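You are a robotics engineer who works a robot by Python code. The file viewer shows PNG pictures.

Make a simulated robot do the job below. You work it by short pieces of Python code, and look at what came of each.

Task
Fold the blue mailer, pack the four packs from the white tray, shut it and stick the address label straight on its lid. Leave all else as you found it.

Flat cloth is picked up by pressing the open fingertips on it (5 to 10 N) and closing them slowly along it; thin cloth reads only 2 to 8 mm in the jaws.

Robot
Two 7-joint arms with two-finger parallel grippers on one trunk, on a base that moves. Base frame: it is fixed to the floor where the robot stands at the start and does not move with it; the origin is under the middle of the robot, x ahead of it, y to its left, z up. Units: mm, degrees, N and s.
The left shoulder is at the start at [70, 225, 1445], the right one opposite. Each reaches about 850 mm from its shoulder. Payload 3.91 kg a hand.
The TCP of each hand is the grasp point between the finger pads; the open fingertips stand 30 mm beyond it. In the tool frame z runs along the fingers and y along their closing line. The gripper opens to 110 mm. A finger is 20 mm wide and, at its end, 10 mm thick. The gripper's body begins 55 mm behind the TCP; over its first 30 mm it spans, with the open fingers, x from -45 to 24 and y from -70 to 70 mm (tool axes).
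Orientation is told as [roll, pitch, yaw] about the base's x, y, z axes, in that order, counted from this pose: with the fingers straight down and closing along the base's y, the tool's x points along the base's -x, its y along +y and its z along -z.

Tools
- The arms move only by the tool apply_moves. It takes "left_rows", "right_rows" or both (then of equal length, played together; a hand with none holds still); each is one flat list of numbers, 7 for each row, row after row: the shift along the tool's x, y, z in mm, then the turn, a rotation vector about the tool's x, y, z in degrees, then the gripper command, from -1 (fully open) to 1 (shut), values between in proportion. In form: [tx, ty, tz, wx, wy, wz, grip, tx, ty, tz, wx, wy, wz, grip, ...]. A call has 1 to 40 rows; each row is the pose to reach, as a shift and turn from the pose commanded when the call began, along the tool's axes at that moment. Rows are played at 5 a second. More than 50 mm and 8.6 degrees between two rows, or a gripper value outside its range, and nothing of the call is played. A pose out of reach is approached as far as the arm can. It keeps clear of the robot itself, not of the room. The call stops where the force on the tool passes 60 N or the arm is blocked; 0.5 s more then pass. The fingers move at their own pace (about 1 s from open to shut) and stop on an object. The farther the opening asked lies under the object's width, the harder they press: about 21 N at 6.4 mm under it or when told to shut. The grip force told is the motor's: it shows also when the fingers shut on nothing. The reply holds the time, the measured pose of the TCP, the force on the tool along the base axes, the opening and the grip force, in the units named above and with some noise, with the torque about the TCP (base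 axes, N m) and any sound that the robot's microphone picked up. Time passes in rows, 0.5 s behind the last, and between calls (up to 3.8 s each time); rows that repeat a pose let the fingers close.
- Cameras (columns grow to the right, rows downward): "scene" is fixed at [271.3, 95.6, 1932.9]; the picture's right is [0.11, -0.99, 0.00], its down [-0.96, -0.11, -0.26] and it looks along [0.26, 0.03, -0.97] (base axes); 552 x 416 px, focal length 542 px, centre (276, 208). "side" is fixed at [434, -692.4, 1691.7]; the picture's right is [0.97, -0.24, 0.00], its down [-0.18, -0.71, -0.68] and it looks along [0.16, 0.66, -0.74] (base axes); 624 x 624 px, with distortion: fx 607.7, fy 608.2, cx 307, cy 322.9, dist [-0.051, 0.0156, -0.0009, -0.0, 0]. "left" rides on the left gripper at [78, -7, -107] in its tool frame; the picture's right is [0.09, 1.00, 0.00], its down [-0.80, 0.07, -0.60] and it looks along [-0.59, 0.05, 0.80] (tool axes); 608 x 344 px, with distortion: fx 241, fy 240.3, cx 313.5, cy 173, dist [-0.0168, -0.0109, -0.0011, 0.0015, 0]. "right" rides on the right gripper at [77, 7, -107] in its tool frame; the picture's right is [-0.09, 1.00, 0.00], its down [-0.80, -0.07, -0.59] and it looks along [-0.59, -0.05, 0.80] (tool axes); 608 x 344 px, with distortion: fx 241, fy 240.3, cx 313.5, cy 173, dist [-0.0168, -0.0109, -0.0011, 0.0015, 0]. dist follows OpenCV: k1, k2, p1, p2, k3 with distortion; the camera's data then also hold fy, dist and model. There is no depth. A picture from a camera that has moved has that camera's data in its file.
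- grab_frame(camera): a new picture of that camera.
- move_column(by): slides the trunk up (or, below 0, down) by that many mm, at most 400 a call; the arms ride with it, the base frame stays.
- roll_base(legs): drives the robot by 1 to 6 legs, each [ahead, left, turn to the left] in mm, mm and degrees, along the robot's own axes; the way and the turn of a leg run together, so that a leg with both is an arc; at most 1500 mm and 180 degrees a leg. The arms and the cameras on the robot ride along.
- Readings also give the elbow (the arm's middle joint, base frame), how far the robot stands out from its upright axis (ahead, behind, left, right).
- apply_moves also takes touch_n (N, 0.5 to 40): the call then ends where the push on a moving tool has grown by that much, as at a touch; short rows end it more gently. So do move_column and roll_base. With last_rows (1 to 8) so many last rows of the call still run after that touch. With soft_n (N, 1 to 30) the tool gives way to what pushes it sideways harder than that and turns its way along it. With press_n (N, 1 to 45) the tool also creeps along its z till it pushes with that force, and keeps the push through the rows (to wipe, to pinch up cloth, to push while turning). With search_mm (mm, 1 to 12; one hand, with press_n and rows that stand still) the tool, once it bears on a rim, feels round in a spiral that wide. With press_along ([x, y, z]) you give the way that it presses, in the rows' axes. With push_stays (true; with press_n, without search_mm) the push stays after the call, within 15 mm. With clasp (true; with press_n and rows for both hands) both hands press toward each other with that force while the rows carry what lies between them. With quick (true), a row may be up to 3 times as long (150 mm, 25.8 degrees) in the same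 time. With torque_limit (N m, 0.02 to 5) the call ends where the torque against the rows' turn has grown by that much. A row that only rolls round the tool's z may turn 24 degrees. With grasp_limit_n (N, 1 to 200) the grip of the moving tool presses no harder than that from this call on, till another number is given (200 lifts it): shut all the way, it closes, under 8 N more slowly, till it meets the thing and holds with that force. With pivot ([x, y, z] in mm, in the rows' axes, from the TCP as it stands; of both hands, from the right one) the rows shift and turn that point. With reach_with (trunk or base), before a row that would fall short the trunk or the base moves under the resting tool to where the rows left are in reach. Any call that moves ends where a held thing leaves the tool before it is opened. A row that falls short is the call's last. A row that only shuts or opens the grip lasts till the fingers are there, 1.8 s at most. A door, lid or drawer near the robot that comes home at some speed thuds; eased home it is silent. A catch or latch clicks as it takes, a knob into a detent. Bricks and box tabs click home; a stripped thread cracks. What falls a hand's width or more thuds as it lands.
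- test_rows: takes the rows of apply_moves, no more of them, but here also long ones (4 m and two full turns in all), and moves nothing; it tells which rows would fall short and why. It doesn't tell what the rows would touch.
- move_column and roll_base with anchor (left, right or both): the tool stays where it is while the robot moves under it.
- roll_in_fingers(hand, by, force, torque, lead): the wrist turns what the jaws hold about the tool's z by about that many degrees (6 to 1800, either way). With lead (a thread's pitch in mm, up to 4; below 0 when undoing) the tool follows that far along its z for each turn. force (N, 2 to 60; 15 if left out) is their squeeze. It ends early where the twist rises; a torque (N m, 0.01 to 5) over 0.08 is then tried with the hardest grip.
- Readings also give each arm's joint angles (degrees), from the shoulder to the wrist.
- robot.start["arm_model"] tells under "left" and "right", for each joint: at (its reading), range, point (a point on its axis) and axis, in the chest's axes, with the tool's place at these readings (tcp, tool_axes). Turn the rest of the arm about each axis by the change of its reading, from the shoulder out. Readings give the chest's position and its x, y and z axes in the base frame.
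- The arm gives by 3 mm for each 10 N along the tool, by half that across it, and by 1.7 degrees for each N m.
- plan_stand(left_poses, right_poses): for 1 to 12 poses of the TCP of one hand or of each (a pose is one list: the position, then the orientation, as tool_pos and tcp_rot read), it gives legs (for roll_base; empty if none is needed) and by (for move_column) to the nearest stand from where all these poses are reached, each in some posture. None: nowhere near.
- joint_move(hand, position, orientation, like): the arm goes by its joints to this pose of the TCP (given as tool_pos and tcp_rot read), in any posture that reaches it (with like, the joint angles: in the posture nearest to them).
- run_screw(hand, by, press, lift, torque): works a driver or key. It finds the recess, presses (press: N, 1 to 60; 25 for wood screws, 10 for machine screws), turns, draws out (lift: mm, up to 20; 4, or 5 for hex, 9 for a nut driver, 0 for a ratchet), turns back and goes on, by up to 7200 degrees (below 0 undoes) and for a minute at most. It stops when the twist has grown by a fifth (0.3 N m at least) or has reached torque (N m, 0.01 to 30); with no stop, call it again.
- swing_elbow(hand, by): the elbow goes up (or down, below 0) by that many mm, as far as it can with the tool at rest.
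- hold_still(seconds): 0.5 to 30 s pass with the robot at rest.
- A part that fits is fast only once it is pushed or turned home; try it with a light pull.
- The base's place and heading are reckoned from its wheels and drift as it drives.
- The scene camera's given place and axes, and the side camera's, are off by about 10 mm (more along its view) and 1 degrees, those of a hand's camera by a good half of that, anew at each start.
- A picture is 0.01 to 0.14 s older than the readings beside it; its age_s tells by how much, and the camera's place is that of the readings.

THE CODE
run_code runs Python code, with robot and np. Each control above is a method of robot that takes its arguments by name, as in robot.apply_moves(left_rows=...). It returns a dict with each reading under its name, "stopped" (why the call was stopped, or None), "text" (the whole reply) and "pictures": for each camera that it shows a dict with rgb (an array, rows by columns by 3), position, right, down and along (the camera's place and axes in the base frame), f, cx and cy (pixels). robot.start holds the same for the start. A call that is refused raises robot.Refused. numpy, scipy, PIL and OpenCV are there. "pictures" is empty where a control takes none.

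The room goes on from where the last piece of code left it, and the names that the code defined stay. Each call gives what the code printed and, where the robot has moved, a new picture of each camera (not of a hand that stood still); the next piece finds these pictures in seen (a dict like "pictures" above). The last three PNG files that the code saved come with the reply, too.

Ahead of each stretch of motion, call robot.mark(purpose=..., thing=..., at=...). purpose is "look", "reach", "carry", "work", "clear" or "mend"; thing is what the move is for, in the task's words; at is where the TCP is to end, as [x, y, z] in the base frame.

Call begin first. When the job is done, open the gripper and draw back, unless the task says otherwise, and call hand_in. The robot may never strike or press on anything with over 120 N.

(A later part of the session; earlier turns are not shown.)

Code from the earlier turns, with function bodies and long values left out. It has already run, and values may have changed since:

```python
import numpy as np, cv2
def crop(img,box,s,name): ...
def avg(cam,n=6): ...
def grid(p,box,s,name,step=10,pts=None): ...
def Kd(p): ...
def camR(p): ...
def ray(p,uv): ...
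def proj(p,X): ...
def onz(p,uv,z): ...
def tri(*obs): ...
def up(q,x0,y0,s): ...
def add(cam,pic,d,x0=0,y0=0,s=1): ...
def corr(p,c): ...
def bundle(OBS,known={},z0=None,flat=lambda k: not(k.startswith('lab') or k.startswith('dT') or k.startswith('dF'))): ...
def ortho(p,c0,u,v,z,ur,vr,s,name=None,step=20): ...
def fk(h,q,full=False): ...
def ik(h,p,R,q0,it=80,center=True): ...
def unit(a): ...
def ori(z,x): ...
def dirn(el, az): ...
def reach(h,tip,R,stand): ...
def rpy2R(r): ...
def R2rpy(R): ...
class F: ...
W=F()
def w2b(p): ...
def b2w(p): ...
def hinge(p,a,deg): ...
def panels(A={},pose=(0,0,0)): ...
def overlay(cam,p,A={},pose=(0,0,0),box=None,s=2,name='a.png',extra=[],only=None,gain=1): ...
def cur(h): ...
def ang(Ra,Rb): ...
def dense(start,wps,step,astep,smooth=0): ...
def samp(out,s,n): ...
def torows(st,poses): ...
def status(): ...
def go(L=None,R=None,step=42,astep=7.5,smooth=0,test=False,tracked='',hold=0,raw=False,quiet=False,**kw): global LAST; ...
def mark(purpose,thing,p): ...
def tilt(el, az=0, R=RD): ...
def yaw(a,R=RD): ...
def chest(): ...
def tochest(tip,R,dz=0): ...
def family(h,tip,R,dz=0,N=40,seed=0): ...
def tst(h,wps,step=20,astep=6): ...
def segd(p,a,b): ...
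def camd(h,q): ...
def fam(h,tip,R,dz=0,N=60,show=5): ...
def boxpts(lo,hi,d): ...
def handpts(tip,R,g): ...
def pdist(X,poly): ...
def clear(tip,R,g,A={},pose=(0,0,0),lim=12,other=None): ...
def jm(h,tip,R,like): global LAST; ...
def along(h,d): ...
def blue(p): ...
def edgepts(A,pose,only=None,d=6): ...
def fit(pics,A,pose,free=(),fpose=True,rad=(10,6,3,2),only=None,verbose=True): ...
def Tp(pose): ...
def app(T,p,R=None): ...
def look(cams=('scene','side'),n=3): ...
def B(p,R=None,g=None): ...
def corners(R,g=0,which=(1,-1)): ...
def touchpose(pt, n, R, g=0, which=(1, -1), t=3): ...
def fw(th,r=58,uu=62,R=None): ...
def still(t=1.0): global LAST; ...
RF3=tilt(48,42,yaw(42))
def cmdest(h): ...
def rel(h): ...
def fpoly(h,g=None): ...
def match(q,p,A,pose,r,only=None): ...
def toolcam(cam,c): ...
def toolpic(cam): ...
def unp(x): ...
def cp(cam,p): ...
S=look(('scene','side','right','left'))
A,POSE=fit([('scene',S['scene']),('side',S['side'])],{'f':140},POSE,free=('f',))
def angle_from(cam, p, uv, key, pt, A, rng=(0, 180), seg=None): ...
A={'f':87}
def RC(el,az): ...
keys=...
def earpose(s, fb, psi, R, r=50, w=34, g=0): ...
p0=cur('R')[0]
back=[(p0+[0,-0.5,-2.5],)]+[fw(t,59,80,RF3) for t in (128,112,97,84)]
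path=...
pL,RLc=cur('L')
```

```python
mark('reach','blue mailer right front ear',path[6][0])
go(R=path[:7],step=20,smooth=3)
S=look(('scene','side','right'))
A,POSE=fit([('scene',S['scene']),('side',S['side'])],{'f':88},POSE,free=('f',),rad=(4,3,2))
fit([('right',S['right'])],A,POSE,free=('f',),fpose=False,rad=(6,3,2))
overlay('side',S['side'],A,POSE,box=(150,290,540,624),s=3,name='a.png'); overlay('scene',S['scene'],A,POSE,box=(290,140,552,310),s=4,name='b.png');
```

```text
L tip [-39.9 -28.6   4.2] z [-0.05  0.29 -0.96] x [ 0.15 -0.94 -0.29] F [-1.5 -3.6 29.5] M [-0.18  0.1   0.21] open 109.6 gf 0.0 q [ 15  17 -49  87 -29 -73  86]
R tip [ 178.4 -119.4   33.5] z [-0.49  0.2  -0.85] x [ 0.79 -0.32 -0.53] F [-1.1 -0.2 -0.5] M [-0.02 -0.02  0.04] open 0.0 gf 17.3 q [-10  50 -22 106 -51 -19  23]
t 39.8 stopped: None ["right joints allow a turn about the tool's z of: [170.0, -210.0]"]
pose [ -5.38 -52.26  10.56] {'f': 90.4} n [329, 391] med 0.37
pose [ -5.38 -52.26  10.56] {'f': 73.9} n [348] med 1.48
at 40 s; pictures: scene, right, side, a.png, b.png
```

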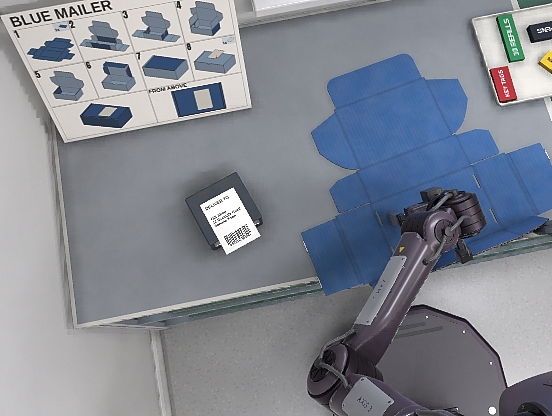

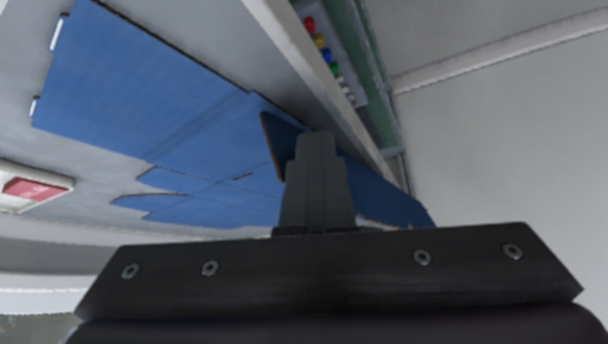

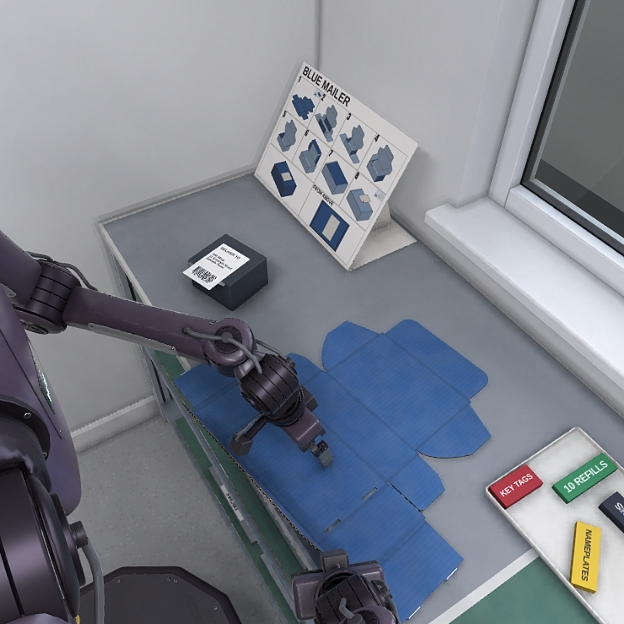

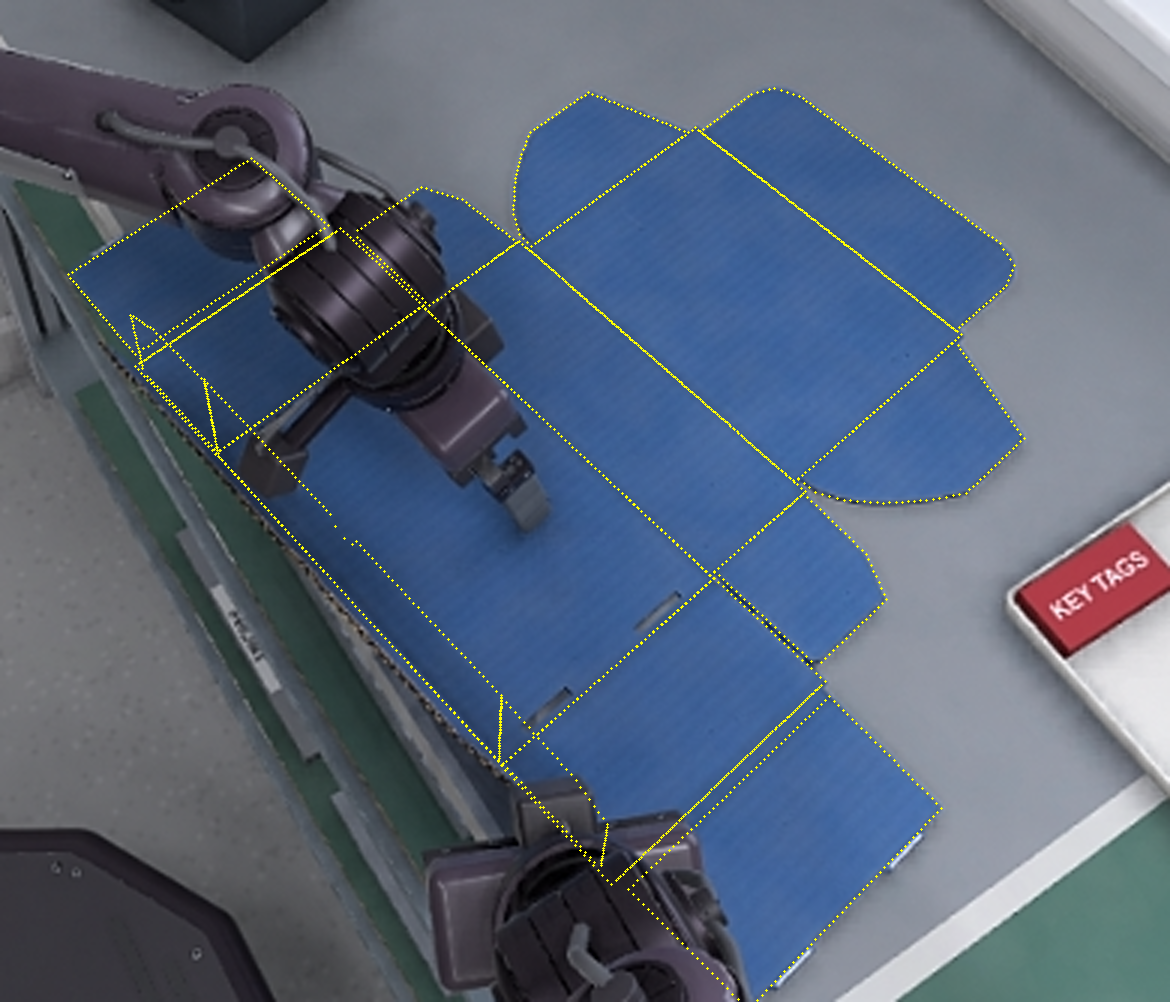

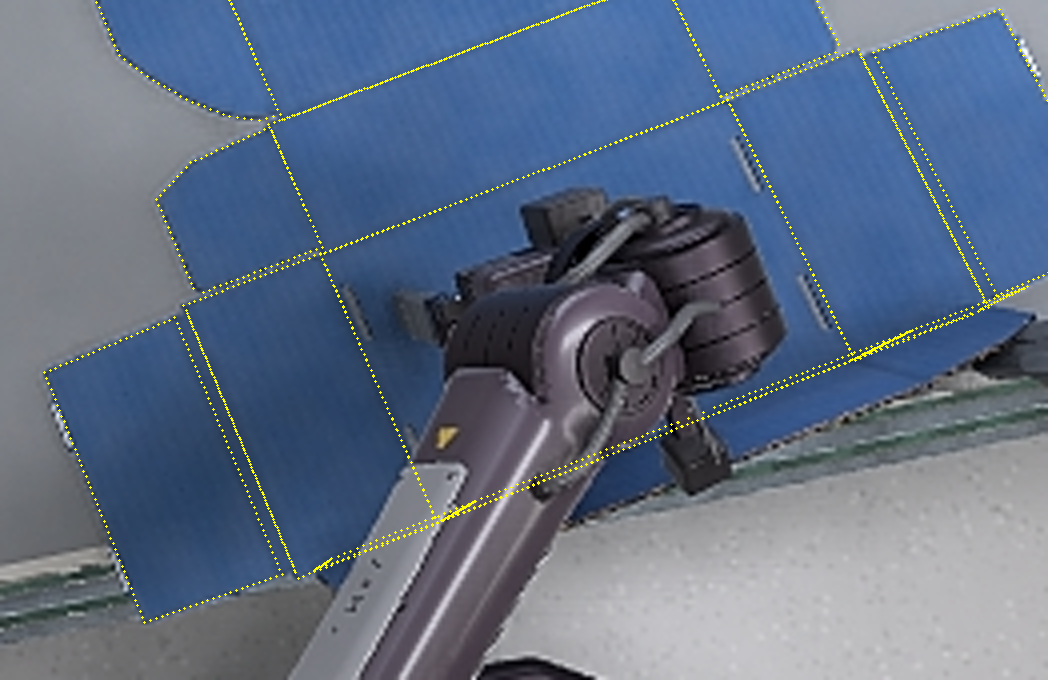

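```python
print(angle_from('scene',S['scene'],up((780,446),290,140,4),'f',(-118,-154.5),A,(40,100),seg=(118,-154.5)),angle_from('scene',S['scene'],up((600,516),290,140,4),'f',(-118,-154.5),A,(40,100),seg=(118,-154.5)),angle_from('side',S['side'],up((400,680),150,290,3),'f',(-118,-154.5),A,(40,100),seg=(118,-154.5)))
A={'f':70}
print(angle_from('scene',S['scene'],up((1034,316),290,140,4),'efR',(191,-137),A,(-20,40)))
A['efR']=8
overlay('right',S['right'],A,POSE,name='a.png',box=(100,0,480,250),s=3.5,gain=1.5); overlay('scene',S['scene'],A,POSE,box=(290,140,552,310),s=4,name='b.png');
```

```text
(np.float64(0.33529566250560516), np.float64(69.0)) (np.float64(1.068621351287525), np.float64(69.0)) (np.float64(0.31435941941188317), np.float64(68.5))
(np.float64(2.689401107133235), np.float64(5.0))
at 40 s; pictures: a.png, b.png
```

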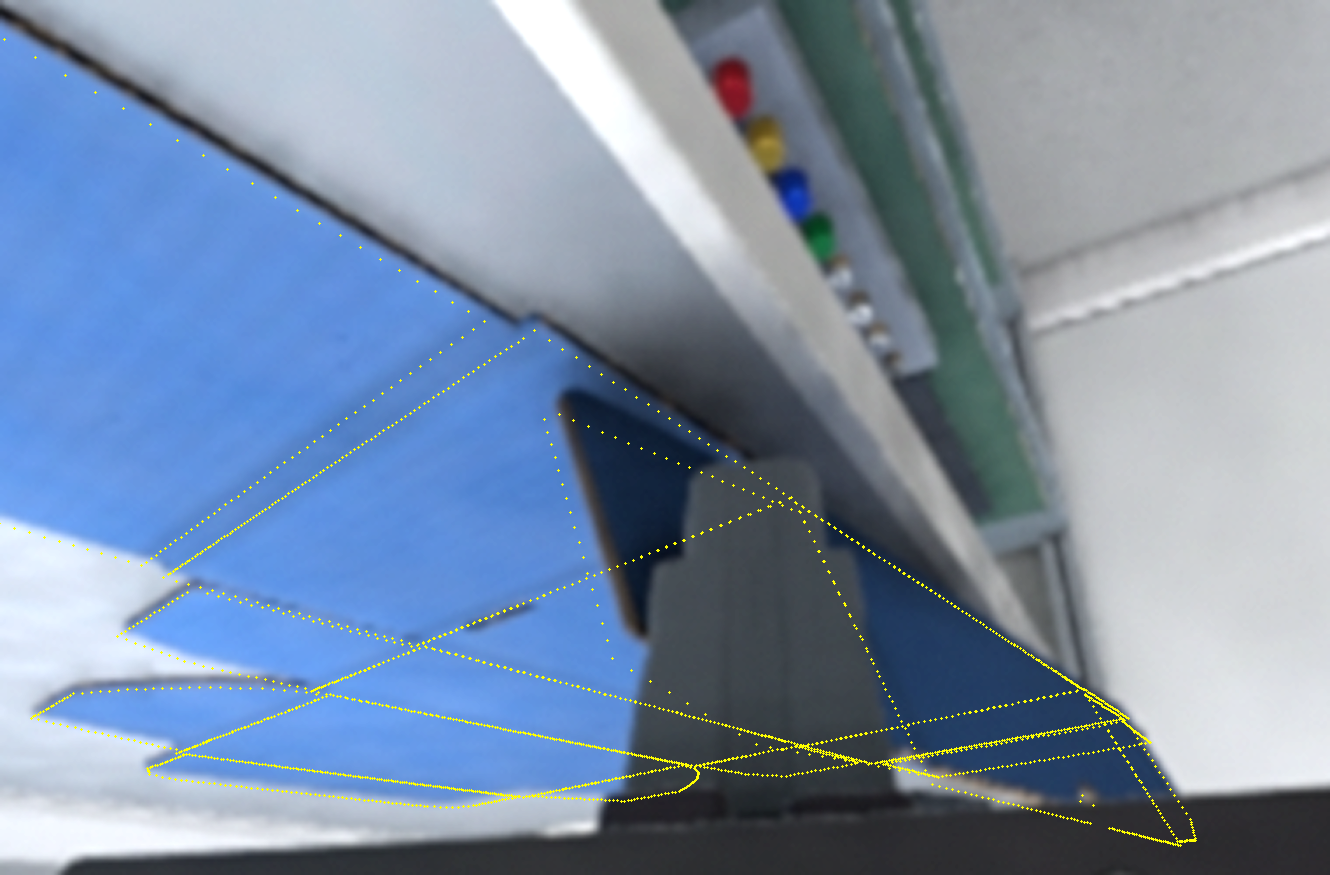

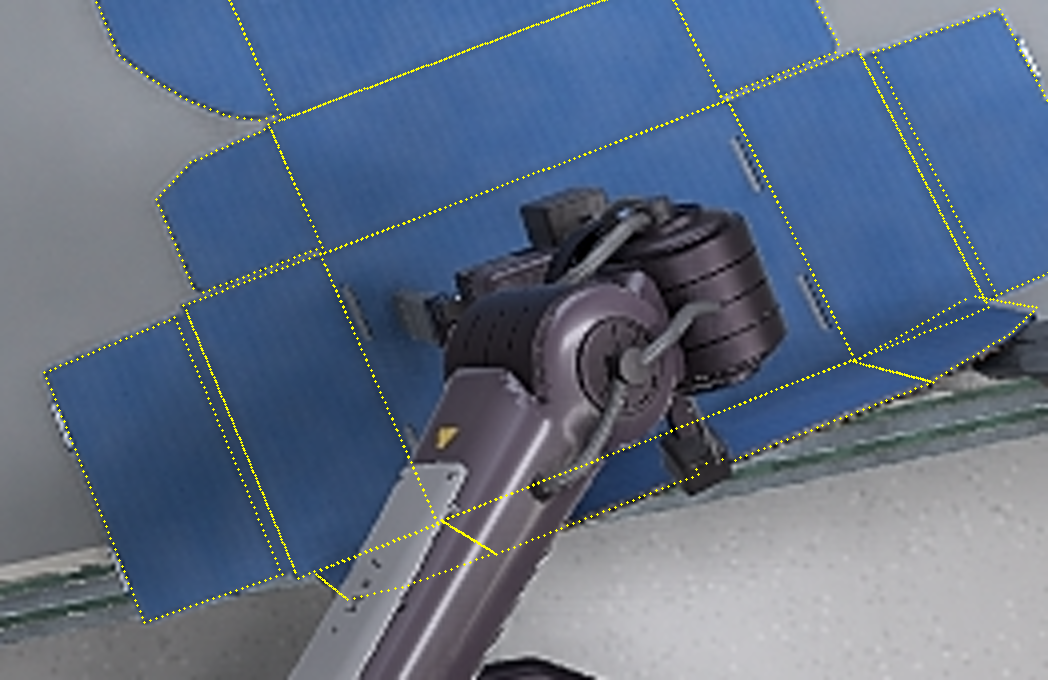

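```python
A={'f':68}
Rs=RC(90,88)
path=[B((190,-122,50),RC(64,62),0),B((215,-90,95),RC(70,68),0),B((210,122,128),Rs,0)]
go(R=path,smooth=15,test=True)
for w_ in path: print(clear(*w_,A,POSE))
```

```text
rows 8 every row is in reach
{'fm-efR': 9.3}
{}
{}
at 40 s; pictures: scene, side
```

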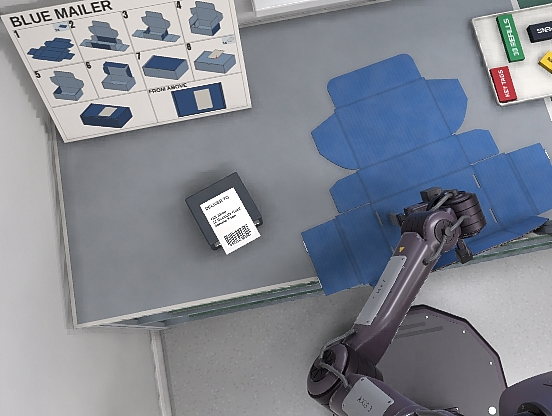

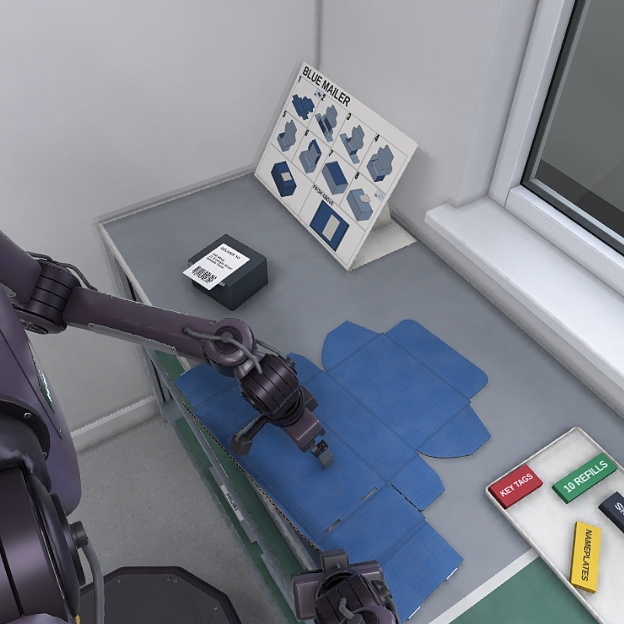

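```python
pL,RLc=cur('L')
for el,az,uu in ((58,0,-15),(60,-15,-15),(62,0,-25)):
    RLh=RC(el,az); w_=B((uu,-20,12),RLh,110)
    print(el,az,clear(*B((uu,-20,5),RLh,110),{'f':68,'b':130},POSE,lim=15))
    go(L=[(pL+[0,0,10],),w_,(w_[0]+[0,0,110],)],test=True)
```

```text
58 0 {'fp-base': 0.3, 'fp-table': 1.7, 'fm-base': 0.3, 'fm-table': 1.7, 'body-f': 13.7, 'body-l': 5.0, 'body-t': 14.0, 'wrist-l': 3.1, 'wrist-t': 0.1}
rows 5 every row is in reach
60 -15 {'fp-base': 0.0, 'fp-table': 2.0, 'fm-base': 0.0, 'fm-table': 2.0, 'body-f': 3.7, 'body-l': 0.0, 'body-t': 12.0, 'body-dL': 13.7, 'wrist-l': 0.1, 'wrist-t': 0.2, 'cam-f': 12.1}
rows 6 every row is in reach
62 0 {'fp-base': 0.3, 'fp-table': 2.3, 'fm-base': 0.3, 'fm-table': 2.3, 'body-l': 0.0, 'wrist-l': 0.5, 'wrist-t': 0.6}
rows 5 every row is in reach
at 40 s; pictures: scene, side
```

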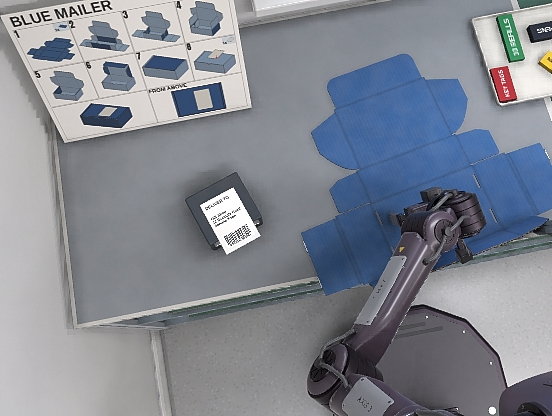

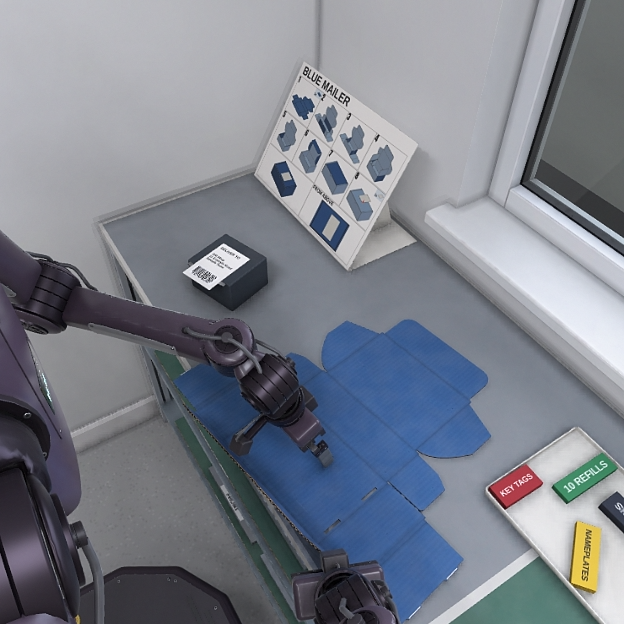

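```python
RLh=RC(58,0); wl=B((-15,-20,18),RLh,110)
mark('reach','blue mailer right back ear',B((208,122,0)))
go(L=[(pL+[0,-3,12],),wl],R=path,smooth=10,step=36,tracked=rel('L'))
LAST=robot.move_column(by=-110,anchor='left'); status()
S=look(('scene','side','right','left'))
A,POSE=fit([('scene',S['scene']),('side',S['side'])],A,POSE,free=('f',),rad=(6,3,2))
fit([('right',S['right'])],A,POSE,rad=(8,6,3,2))
overlay('right',S['right'],A,POSE,name='a.png',extra=fpoly('R')); overlay('left',S['left'],A,POSE,name='b.png');
```

```text
L tip [-20.8 -78.4  13. ] z [-0.1   0.51 -0.85] x [ 0.15 -0.84 -0.52] F [ 0.1  0.4 -0.1] M [ 0.03 -0.01 -0.01] open 109.9 gf 0.1 q [ 32  26 -90  98  -1 -77  99]
R tip [179.4 105.3 128.2] z [ 0.    0.01 -1.  ] x [0.99 0.15 0.01] F [-0.2 -0.  -0.2] M [-0.01  0.   -0.02] open 0.0 gf 16.7 q [ 71  24 -79  58 -82 -17  22]
t 42.8 stopped: None ["left joints allow a turn about the tool's z of: [360.0, -180.0]", "right joints allow a turn about the tool's z of: [150.0, -220.0]"]
L tip [-18.8 -76.6  13.8] z [-0.09  0.52 -0.85] x [ 0.15 -0.84 -0.52] F [ 0.  -0.2 -0.1] M [-0.02  0.04 -0.02] open 109.9 gf 0.0 q [ 25  28 -74 115  -5 -91  90]
R tip [179.8 105.1  18.2] z [ 0.    0.01 -1.  ] x [0.99 0.15 0.01] F [-0.7 -0.1 -1.1] M [-0.01 -0.03 -0.02] open 0.0 gf 16.3 q [ 71  24 -79  57 -82 -17  22]
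t 45.1 stopped: None []
pose [ -5.99 -54.05  10.39] {'f': 67.8} n [342, 299] med 0.26
pose [ -5.47 -51.65  10.29] {} n [107] med 0.36
at 45 s; pictures: scene, right, left, side, a.png, b.png
```

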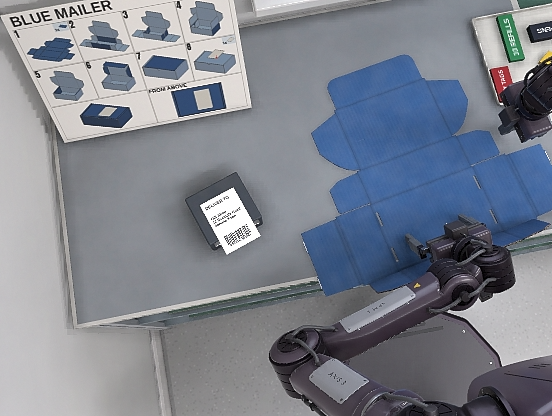

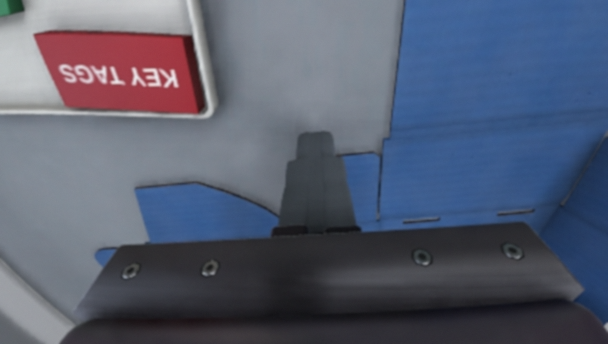

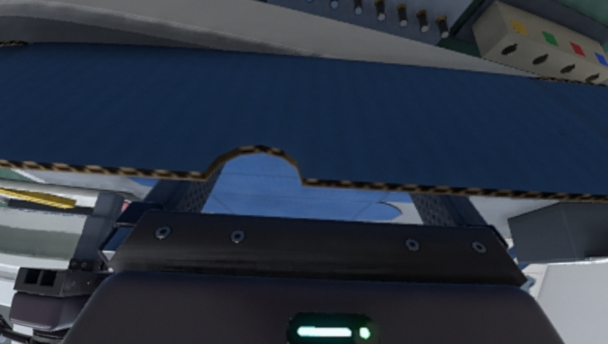

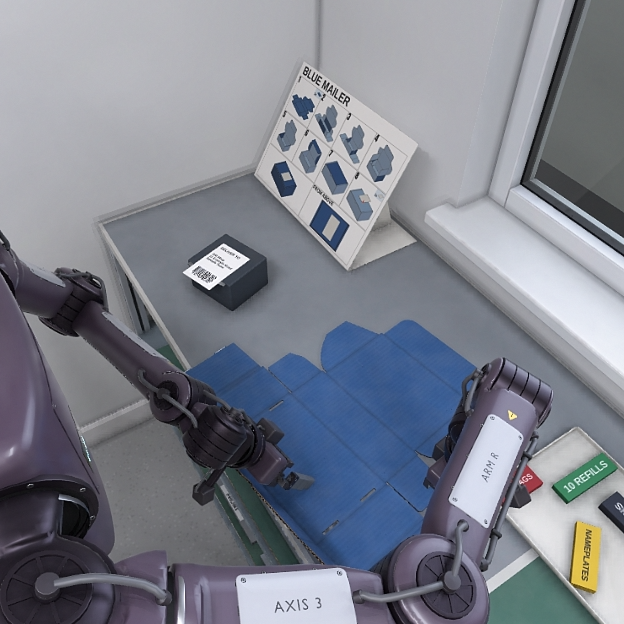

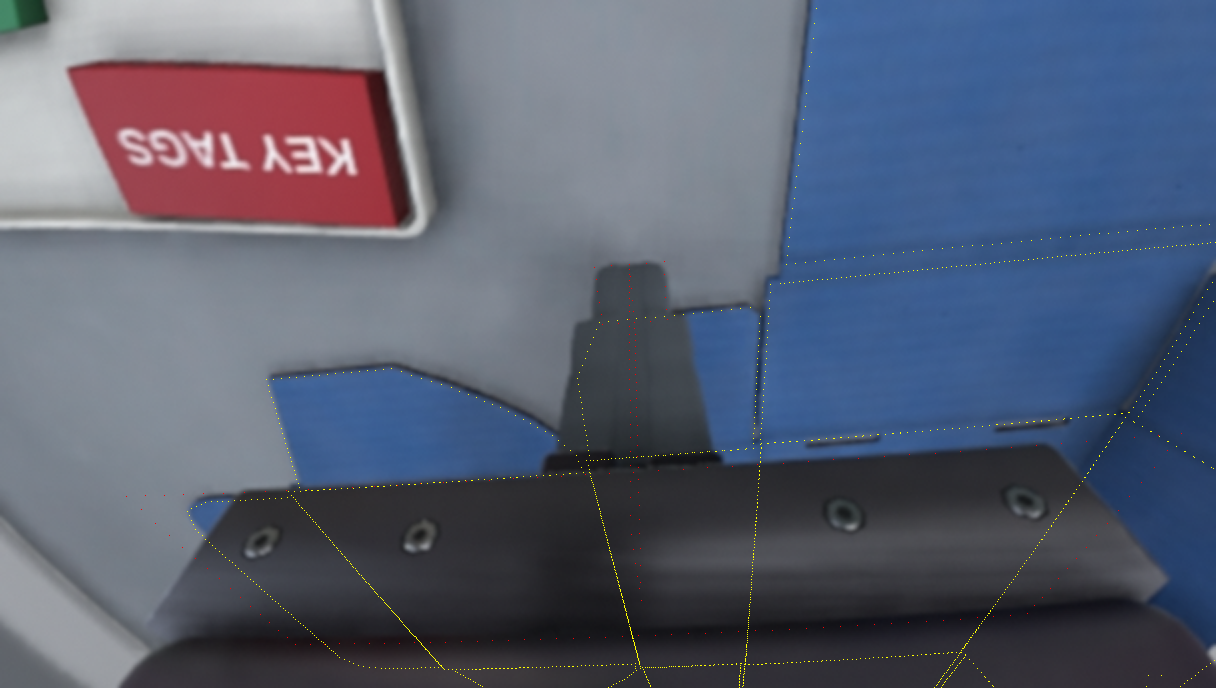

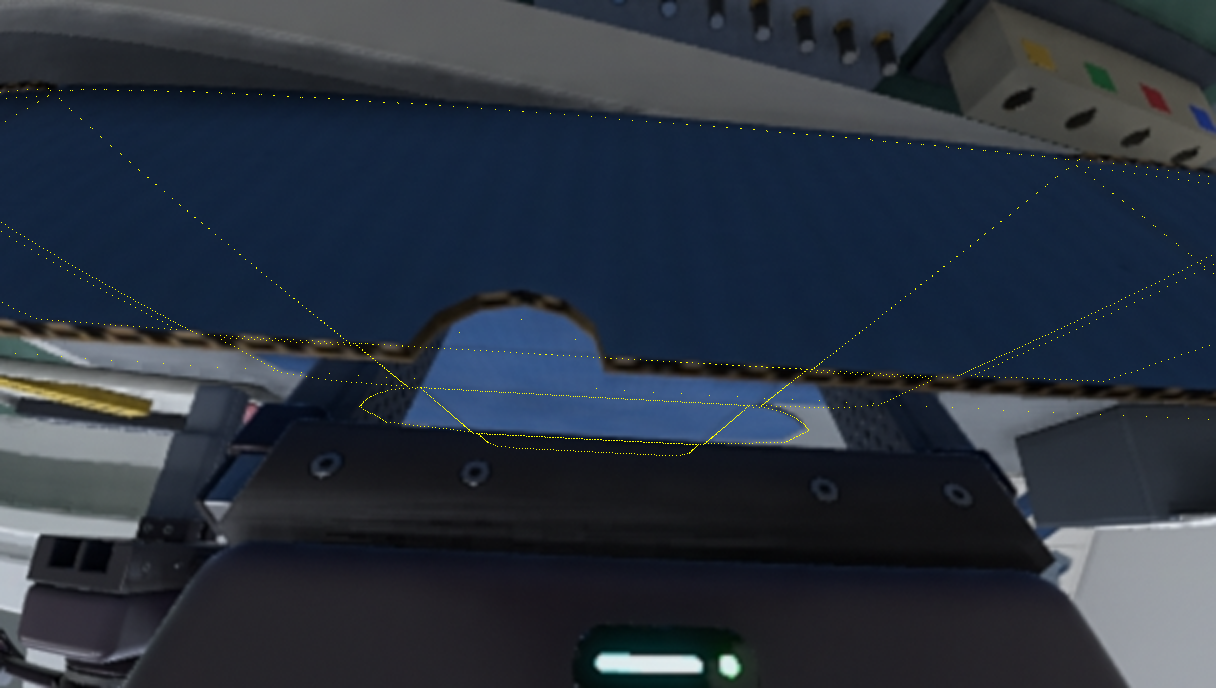

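```python
mark('reach','blue mailer right back ear',B((207,122,-3)))
go(L=[(cur('L')[0]*[1,1,0]+[0,0,6],)],R=[B((207,120,1),RC(90,90),0)],step=10)
go(L=[(None,)],hold=3,press_n=30,press_along=along('L',(0,0,-1)),push_stays=True)
go(R=[(None,)],hold=3,press_n=2.5)
S=look(('scene','side','right'))
A,POSE=fit([('scene',S['scene']),('side',S['side'])],A,POSE,rad=(6,3,2)); print(app(np.linalg.inv(Tp(POSE)),cur('R')[0]))
overlay('right',S['right'],A,POSE,name='a.png',box=(200,80,450,250),s=5,extra=fpoly('R'),gain=1.3);
```

```text
L tip [-20.6 -76.2   5.6] z [-0.09  0.52 -0.85] x [ 0.15 -0.84 -0.53] F [-0.2  0.6  3.5] M [ 0.02 -0.08 -0.03] open 109.9 gf 0.1 q [ 26  29 -76 114  -5 -90  91]
R tip [176.2 101.8   1.4] z [-0.01  0.   -1.  ] x [ 0.98  0.18 -0.01] F [-0.8  0.9  0.9] M [ 0.01 -0.    0.  ] open 0.0 gf 16.3 q [ 71  24 -83  57 -79 -14  21]
t 46.6 stopped: None ["left joints allow a turn about the tool's z of: [320.0, -140.0]", "right joints allow a turn about the tool's z of: [150.0, -220.0]"]
L tip [-20.8 -76.3   5.3] z [-0.1   0.53 -0.84] x [ 0.15 -0.83 -0.54] F [-5.5 -2.2 30.5] M [ 0.15  0.28 -0.05] open 109.9 gf 0.0 q [ 27  29 -77 114  -5 -89  92]
R tip [175.5 100.    0.7] z [-0.01  0.   -1.  ] x [ 0.98  0.18 -0.01] F [ 0.5 -0.4  0.7] M [-0.01  0.   -0.01] open 0.0 gf 16.8 q [ 71  24 -84  56 -78 -14  20]
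t 47.6 stopped: None ['left_mean force: [-2.17, 3.59, 22.45]', 'right_mean force: [-0.15, -0.24, -0.01]', "left joints allow a turn about the tool's z of: [320.0, -150.0]"]
L tip [-20.6 -76.3   5.3] z [-0.1   0.53 -0.84] x [ 0.15 -0.83 -0.54] F [-6.1 -2.2 30.5] M [ 0.18  0.26 -0.08] open 109.9 gf 0.0 q [ 27  29 -77 114  -5 -90  91]
R tip [175.2  99.6  -2. ] z [-0.01  0.   -1.  ] x [ 0.98  0.18 -0.01] F [ 0.  -0.9 -0.4] M [0.01 0.02 0.  ] open 0.0 gf 16.2 q [ 70  23 -84  56 -78 -14  20]
t 48.8 stopped: None ['left_mean force: [-3.76, 5.31, 29.73]', 'right_mean force: [-0.09, 0.1, -0.09]', "right joints allow a turn about the tool's z of: [150.0, -220.0]"]
pose [ -5.97 -54.13  10.38] {} n [344, 260] med 0.27
[205.87 118.55  -2.03]
at 49 s; pictures: scene, right, left, side, a.png
```

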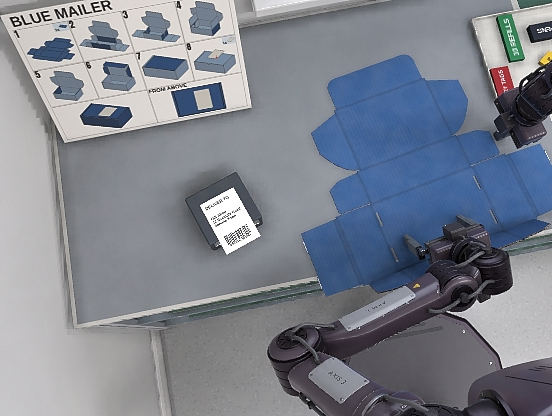

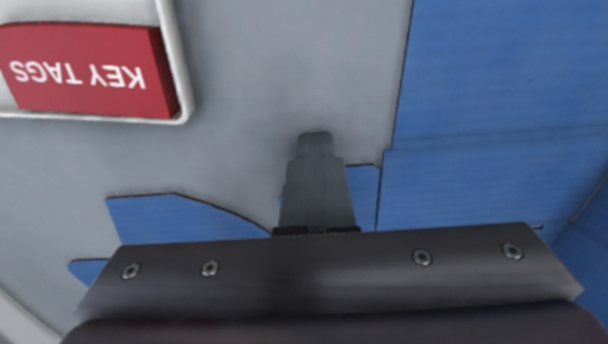

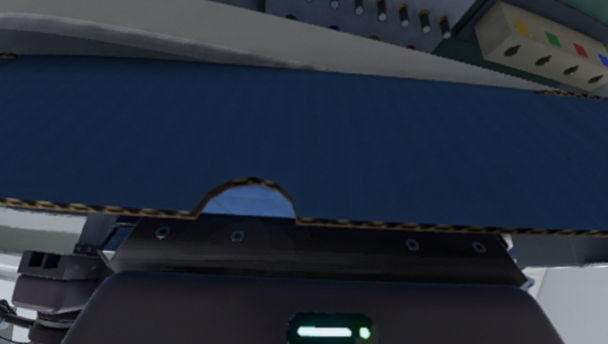

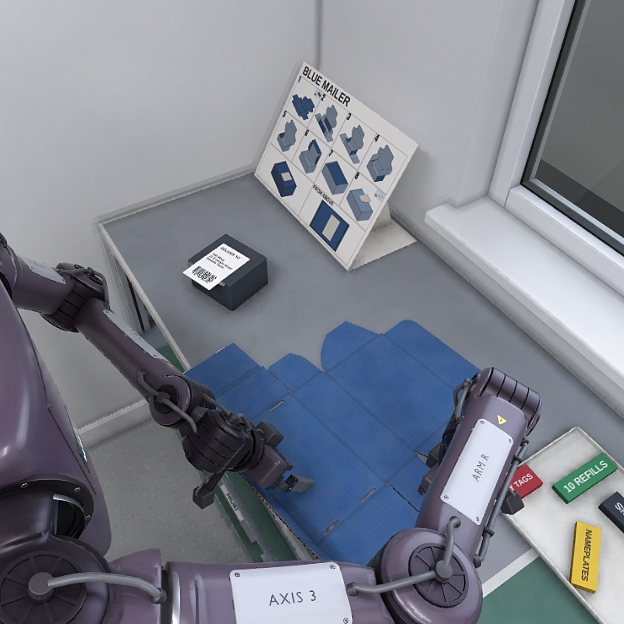

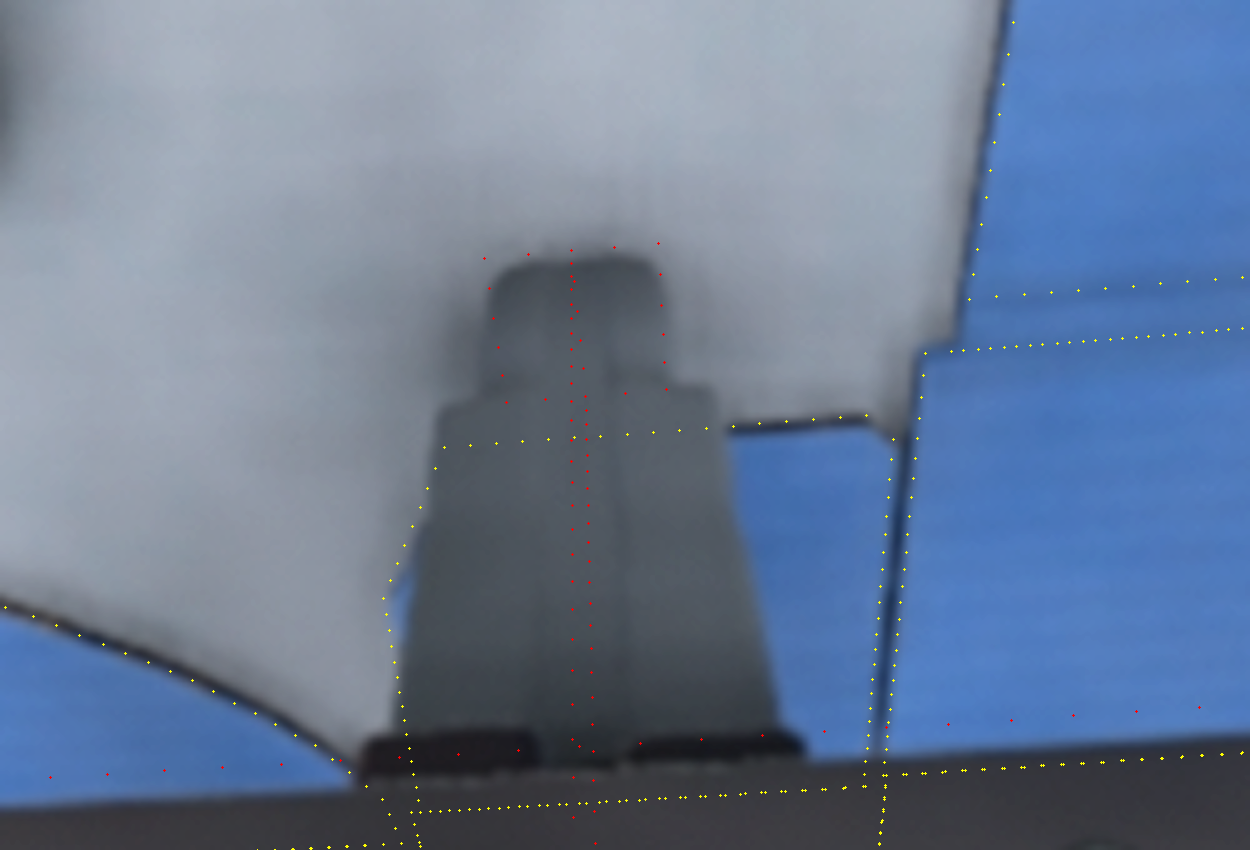

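```python
def Bi(p): return app(np.linalg.inv(Tp(POSE)),p)
def Bd(d): return Tp(POSE)[:3,:3]@np.array(d,float)
p,R=cur('R')
mark('work','blue mailer right back ear',p+Bd((-8,0,0)))
go(R=[(p,R,0)]*3+[(p+Bd((-d,0,0)),R,0) for d in (3,6,8.5,8.5,8.5,8.5)],raw=True,press_n=3.5)
print(Bi(cur('R')[0]))
S=look(('scene','right'))
overlay('right',S['right'],A,POSE,name='a.png',box=(200,80,450,250),s=5,extra=fpoly('R'),gain=1.3);
```

```text
L tip [-20.6 -76.3   5.3] z [-0.1   0.53 -0.84] x [ 0.15 -0.83 -0.54] F [-6.7 -1.4 29.5] M [ 0.19  0.2  -0.08] open 109.9 gf 0.0 q [ 27  29 -77 114  -5 -89  91]
R tip [169.3 100.2  -2.1] z [-0.  0. -1.] x [ 0.98  0.18 -0.  ] F [4.8 0.6 3.3] M [ 0.03 -0.13  0.  ] open 0.0 gf 16.5 q [ 70  22 -84  55 -78 -14  21]
t 50.8 stopped: None ['left_mean force: [-3.77, 6.69, 29.99]', 'right_mean force: [1.86, -4.3, 3.98]', "right joints allow a turn about the tool's z of: [150.0, -220.0]"]
[200.25 120.24  -2.13]
at 51 s; pictures: scene, right, side, a.png
```

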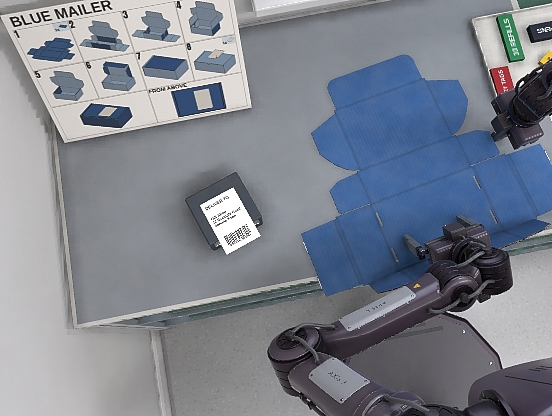

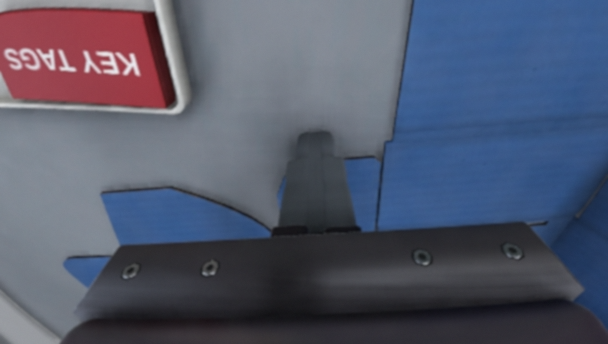

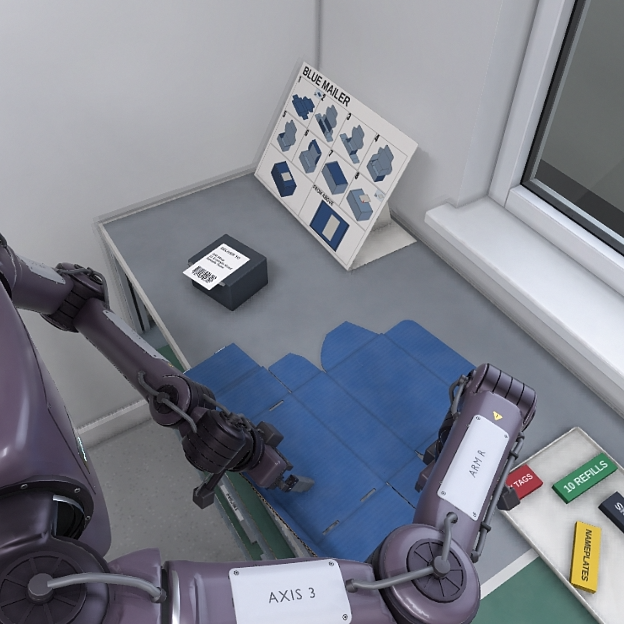

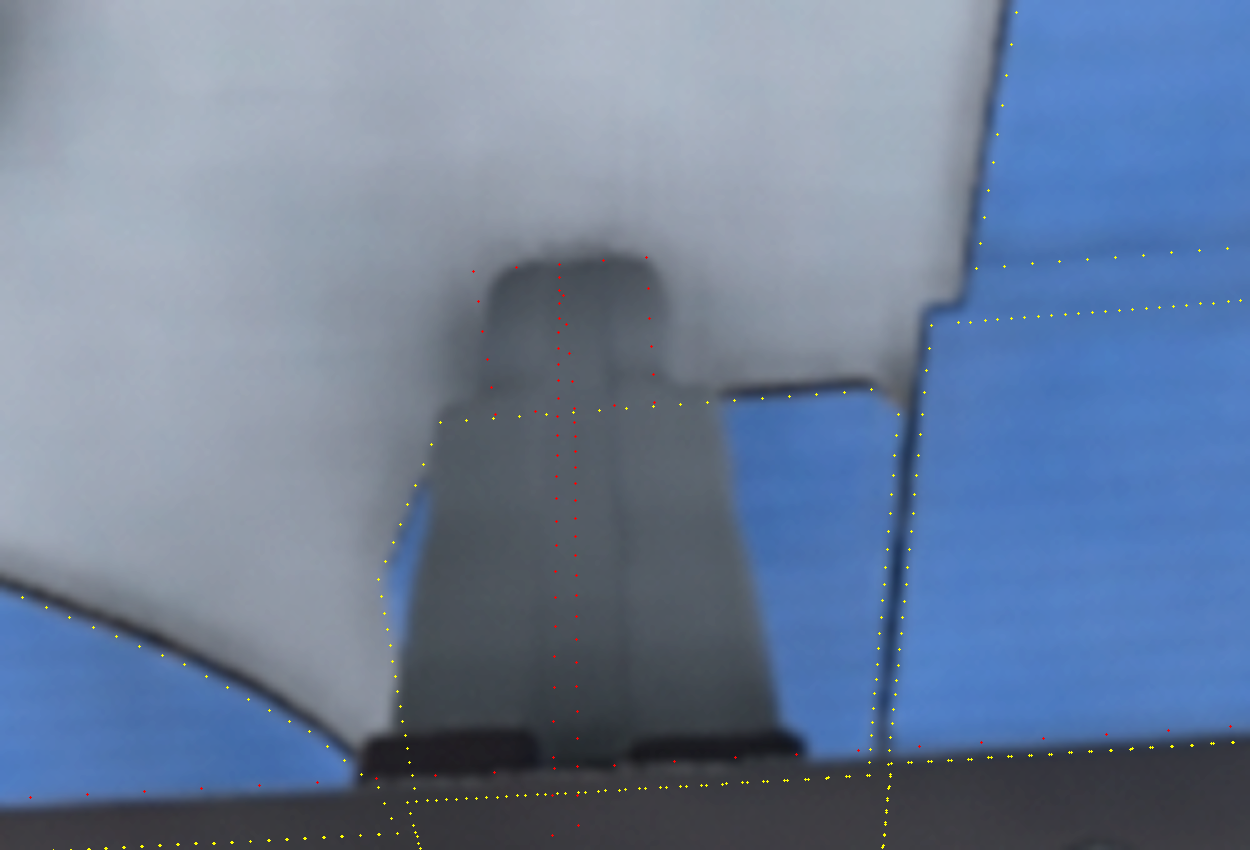

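```python
def bycorner(c,R,x=-10):  # tip centre from the place of the fingertip's -x edge
    return np.array(c,float)-x*R[:,0]
pb=Bi(cur('R')[0]); r0=pb[0]-10-118
def scoop(psi,el,dr,vv=120.2,az=90):
    t=np.radians(psi); R=RC(el,az); return B(bycorner((118+(r0-dr)*np.cos(t),vv,pb[2]+(r0-dr)*np.sin(t)),R),R,0)
rows=[scoop(0.5,90,1.5),scoop(2.5,90,2),scoop(5,90,2),scoop(9,90,2),scoop(14,89,2.5),scoop(20,86,3),scoop(26,82,3),scoop(32,77,3)]
go(R=rows,raw=True)
print(Bi(cur('R')[0]))
S=look(('scene','right'))
overlay('right',S['right'],{**A,'ebR':32},POSE,name='a.png',gain=1.3);
```

```text
L tip [-20.5 -76.3   5.3] z [-0.09  0.53 -0.85] x [ 0.15 -0.83 -0.53] F [-5.  -3.2 29.2] M [ 0.16  0.3  -0.05] open 109.9 gf 0.1 q [ 26  29 -76 114  -5 -90  91]
R tip [152.7  97.5  30.2] z [-0.22 -0.05 -0.97] x [ 0.96  0.18 -0.23] F [-0.5 -0.5  0.4] M [-0.02 -0.05 -0.01] open 0.0 gf 16.2 q [ 77  28 -90  60 -74   5  21]
t 52.9 stopped: None ["right joints allow a turn about the tool's z of: [160.0, -220.0]"]
[183.36 120.51  30.25]
at 53 s; pictures: scene, right, side, a.png
```

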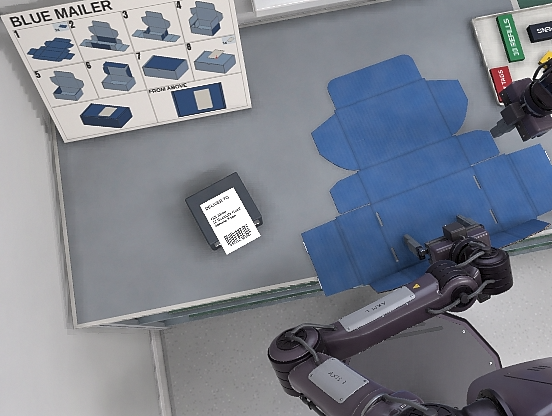

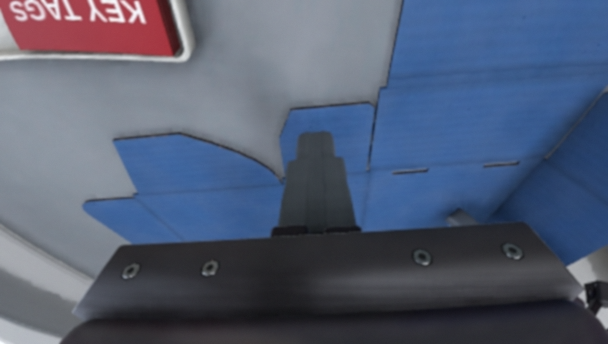

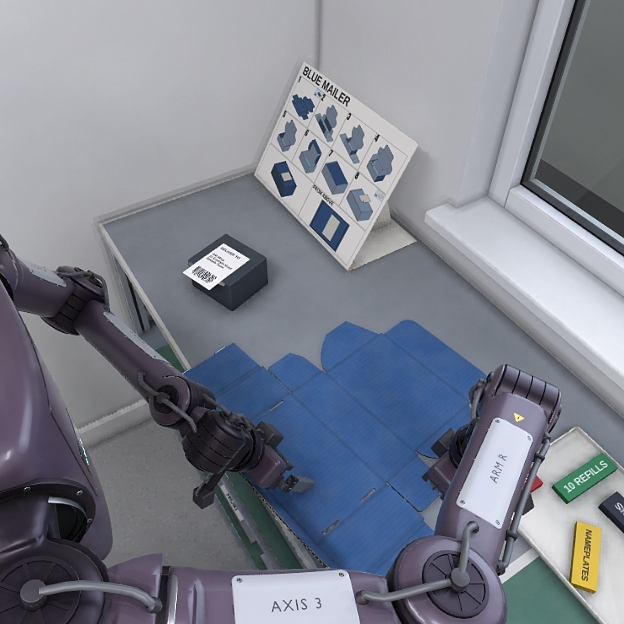

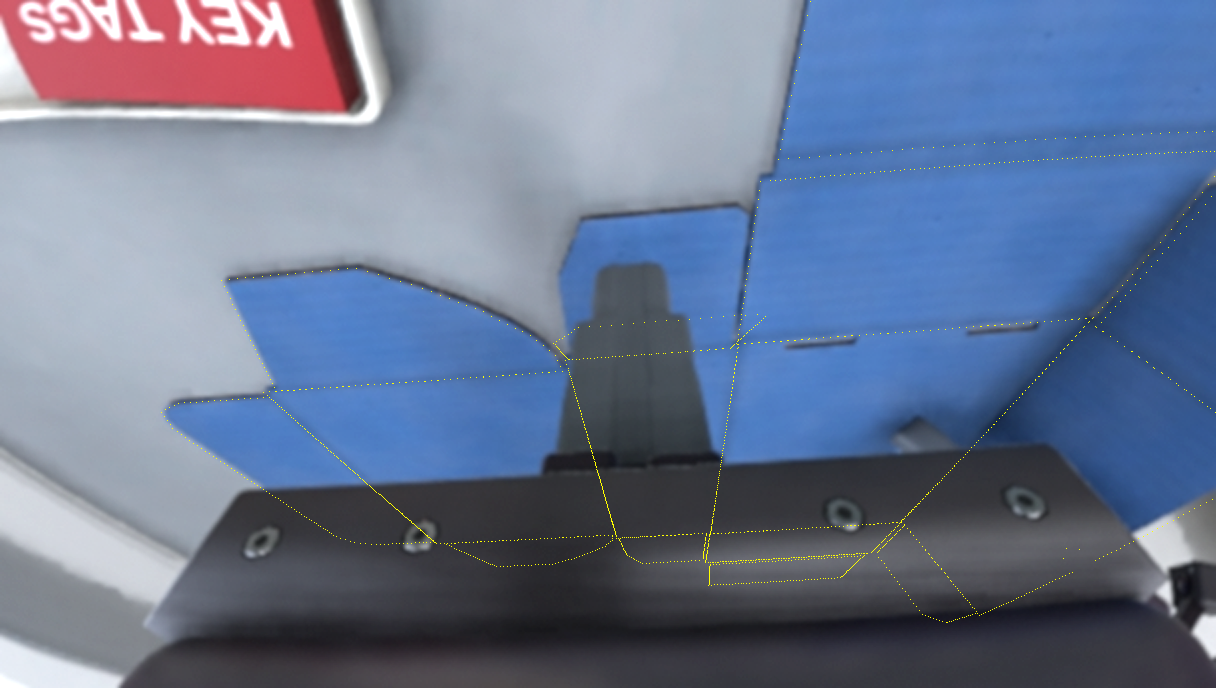

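```python
Rv=RC(90,90)
mark('mend','blue mailer right back ear',B((200,120,-2)))
go(R=[B((203,119,12),RC(88,90),0),B((205,119,-1),Rv,0)],step=14,smooth=3,hold=1)
p,R=cur('R'); print(Bi(p))
d0=Bi(p)[0]-195
go(R=[(p,R,0)]*4+[(p+Bd((-d*d0,0,0)),R,0) for d in (.3,.6,.8,1,1,1,1,1)],raw=True,press_n=1.5)
print(Bi(cur('R')[0]))
S=look(('scene','right'))
fit([('scene',S['scene'])],A,POSE,rad=(4,3,2))
overlay('right',S['right'],A,POSE,name='a.png',box=(200,80,450,250),s=5,gain=1.3);
```

```text
L tip [-20.5 -76.3   5.3] z [-0.09  0.53 -0.85] x [ 0.15 -0.83 -0.53] F [-5.9 -2.1 29.5] M [ 0.15  0.22 -0.09] open 109.9 gf 0.1 q [ 27  29 -77 114  -5 -90  91]
R tip [176.1 100.4  -2.1] z [-0.  0. -1.] x [0.99 0.17 0.  ] F [-0.3  0.6  0.1] M [0.   0.01 0.  ] open 0.0 gf 16.2 q [ 77  23 -98  58 -73  -3  26]
t 54.6 stopped: None ["right joints allow a turn about the tool's z of: [150.0, -220.0]"]
[206.97 119.22  -2.13]
L tip [-20.4 -76.3   5.3] z [-0.09  0.53 -0.85] x [ 0.15 -0.83 -0.53] F [-8.2 -1.6 29.9] M [ 0.14  0.21 -0.04] open 109.9 gf 0.2 q [ 27  29 -77 114  -5 -89  91]
R tip [170.   98.7  -3.2] z [ 0.01  0.   -1.  ] x [0.99 0.17 0.01] F [8.1 1.7 2.3] M [ 0.08 -0.27  0.01] open 0.0 gf 16.3 q [ 77  22 -98  58 -73  -4  27]
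t 57.1 stopped: None ['left_mean force: [-4.5, 6.86, 30.07]', 'right_mean force: [4.09, -7.51, 1.51]', "right joints allow a turn about the tool's z of: [150.0, -220.0]"]
[200.59 118.61  -3.23]
pose [ -5.65 -54.18  10.47] {} n [342] med 0.24
at 57 s; pictures: scene, right, side, a.png
```

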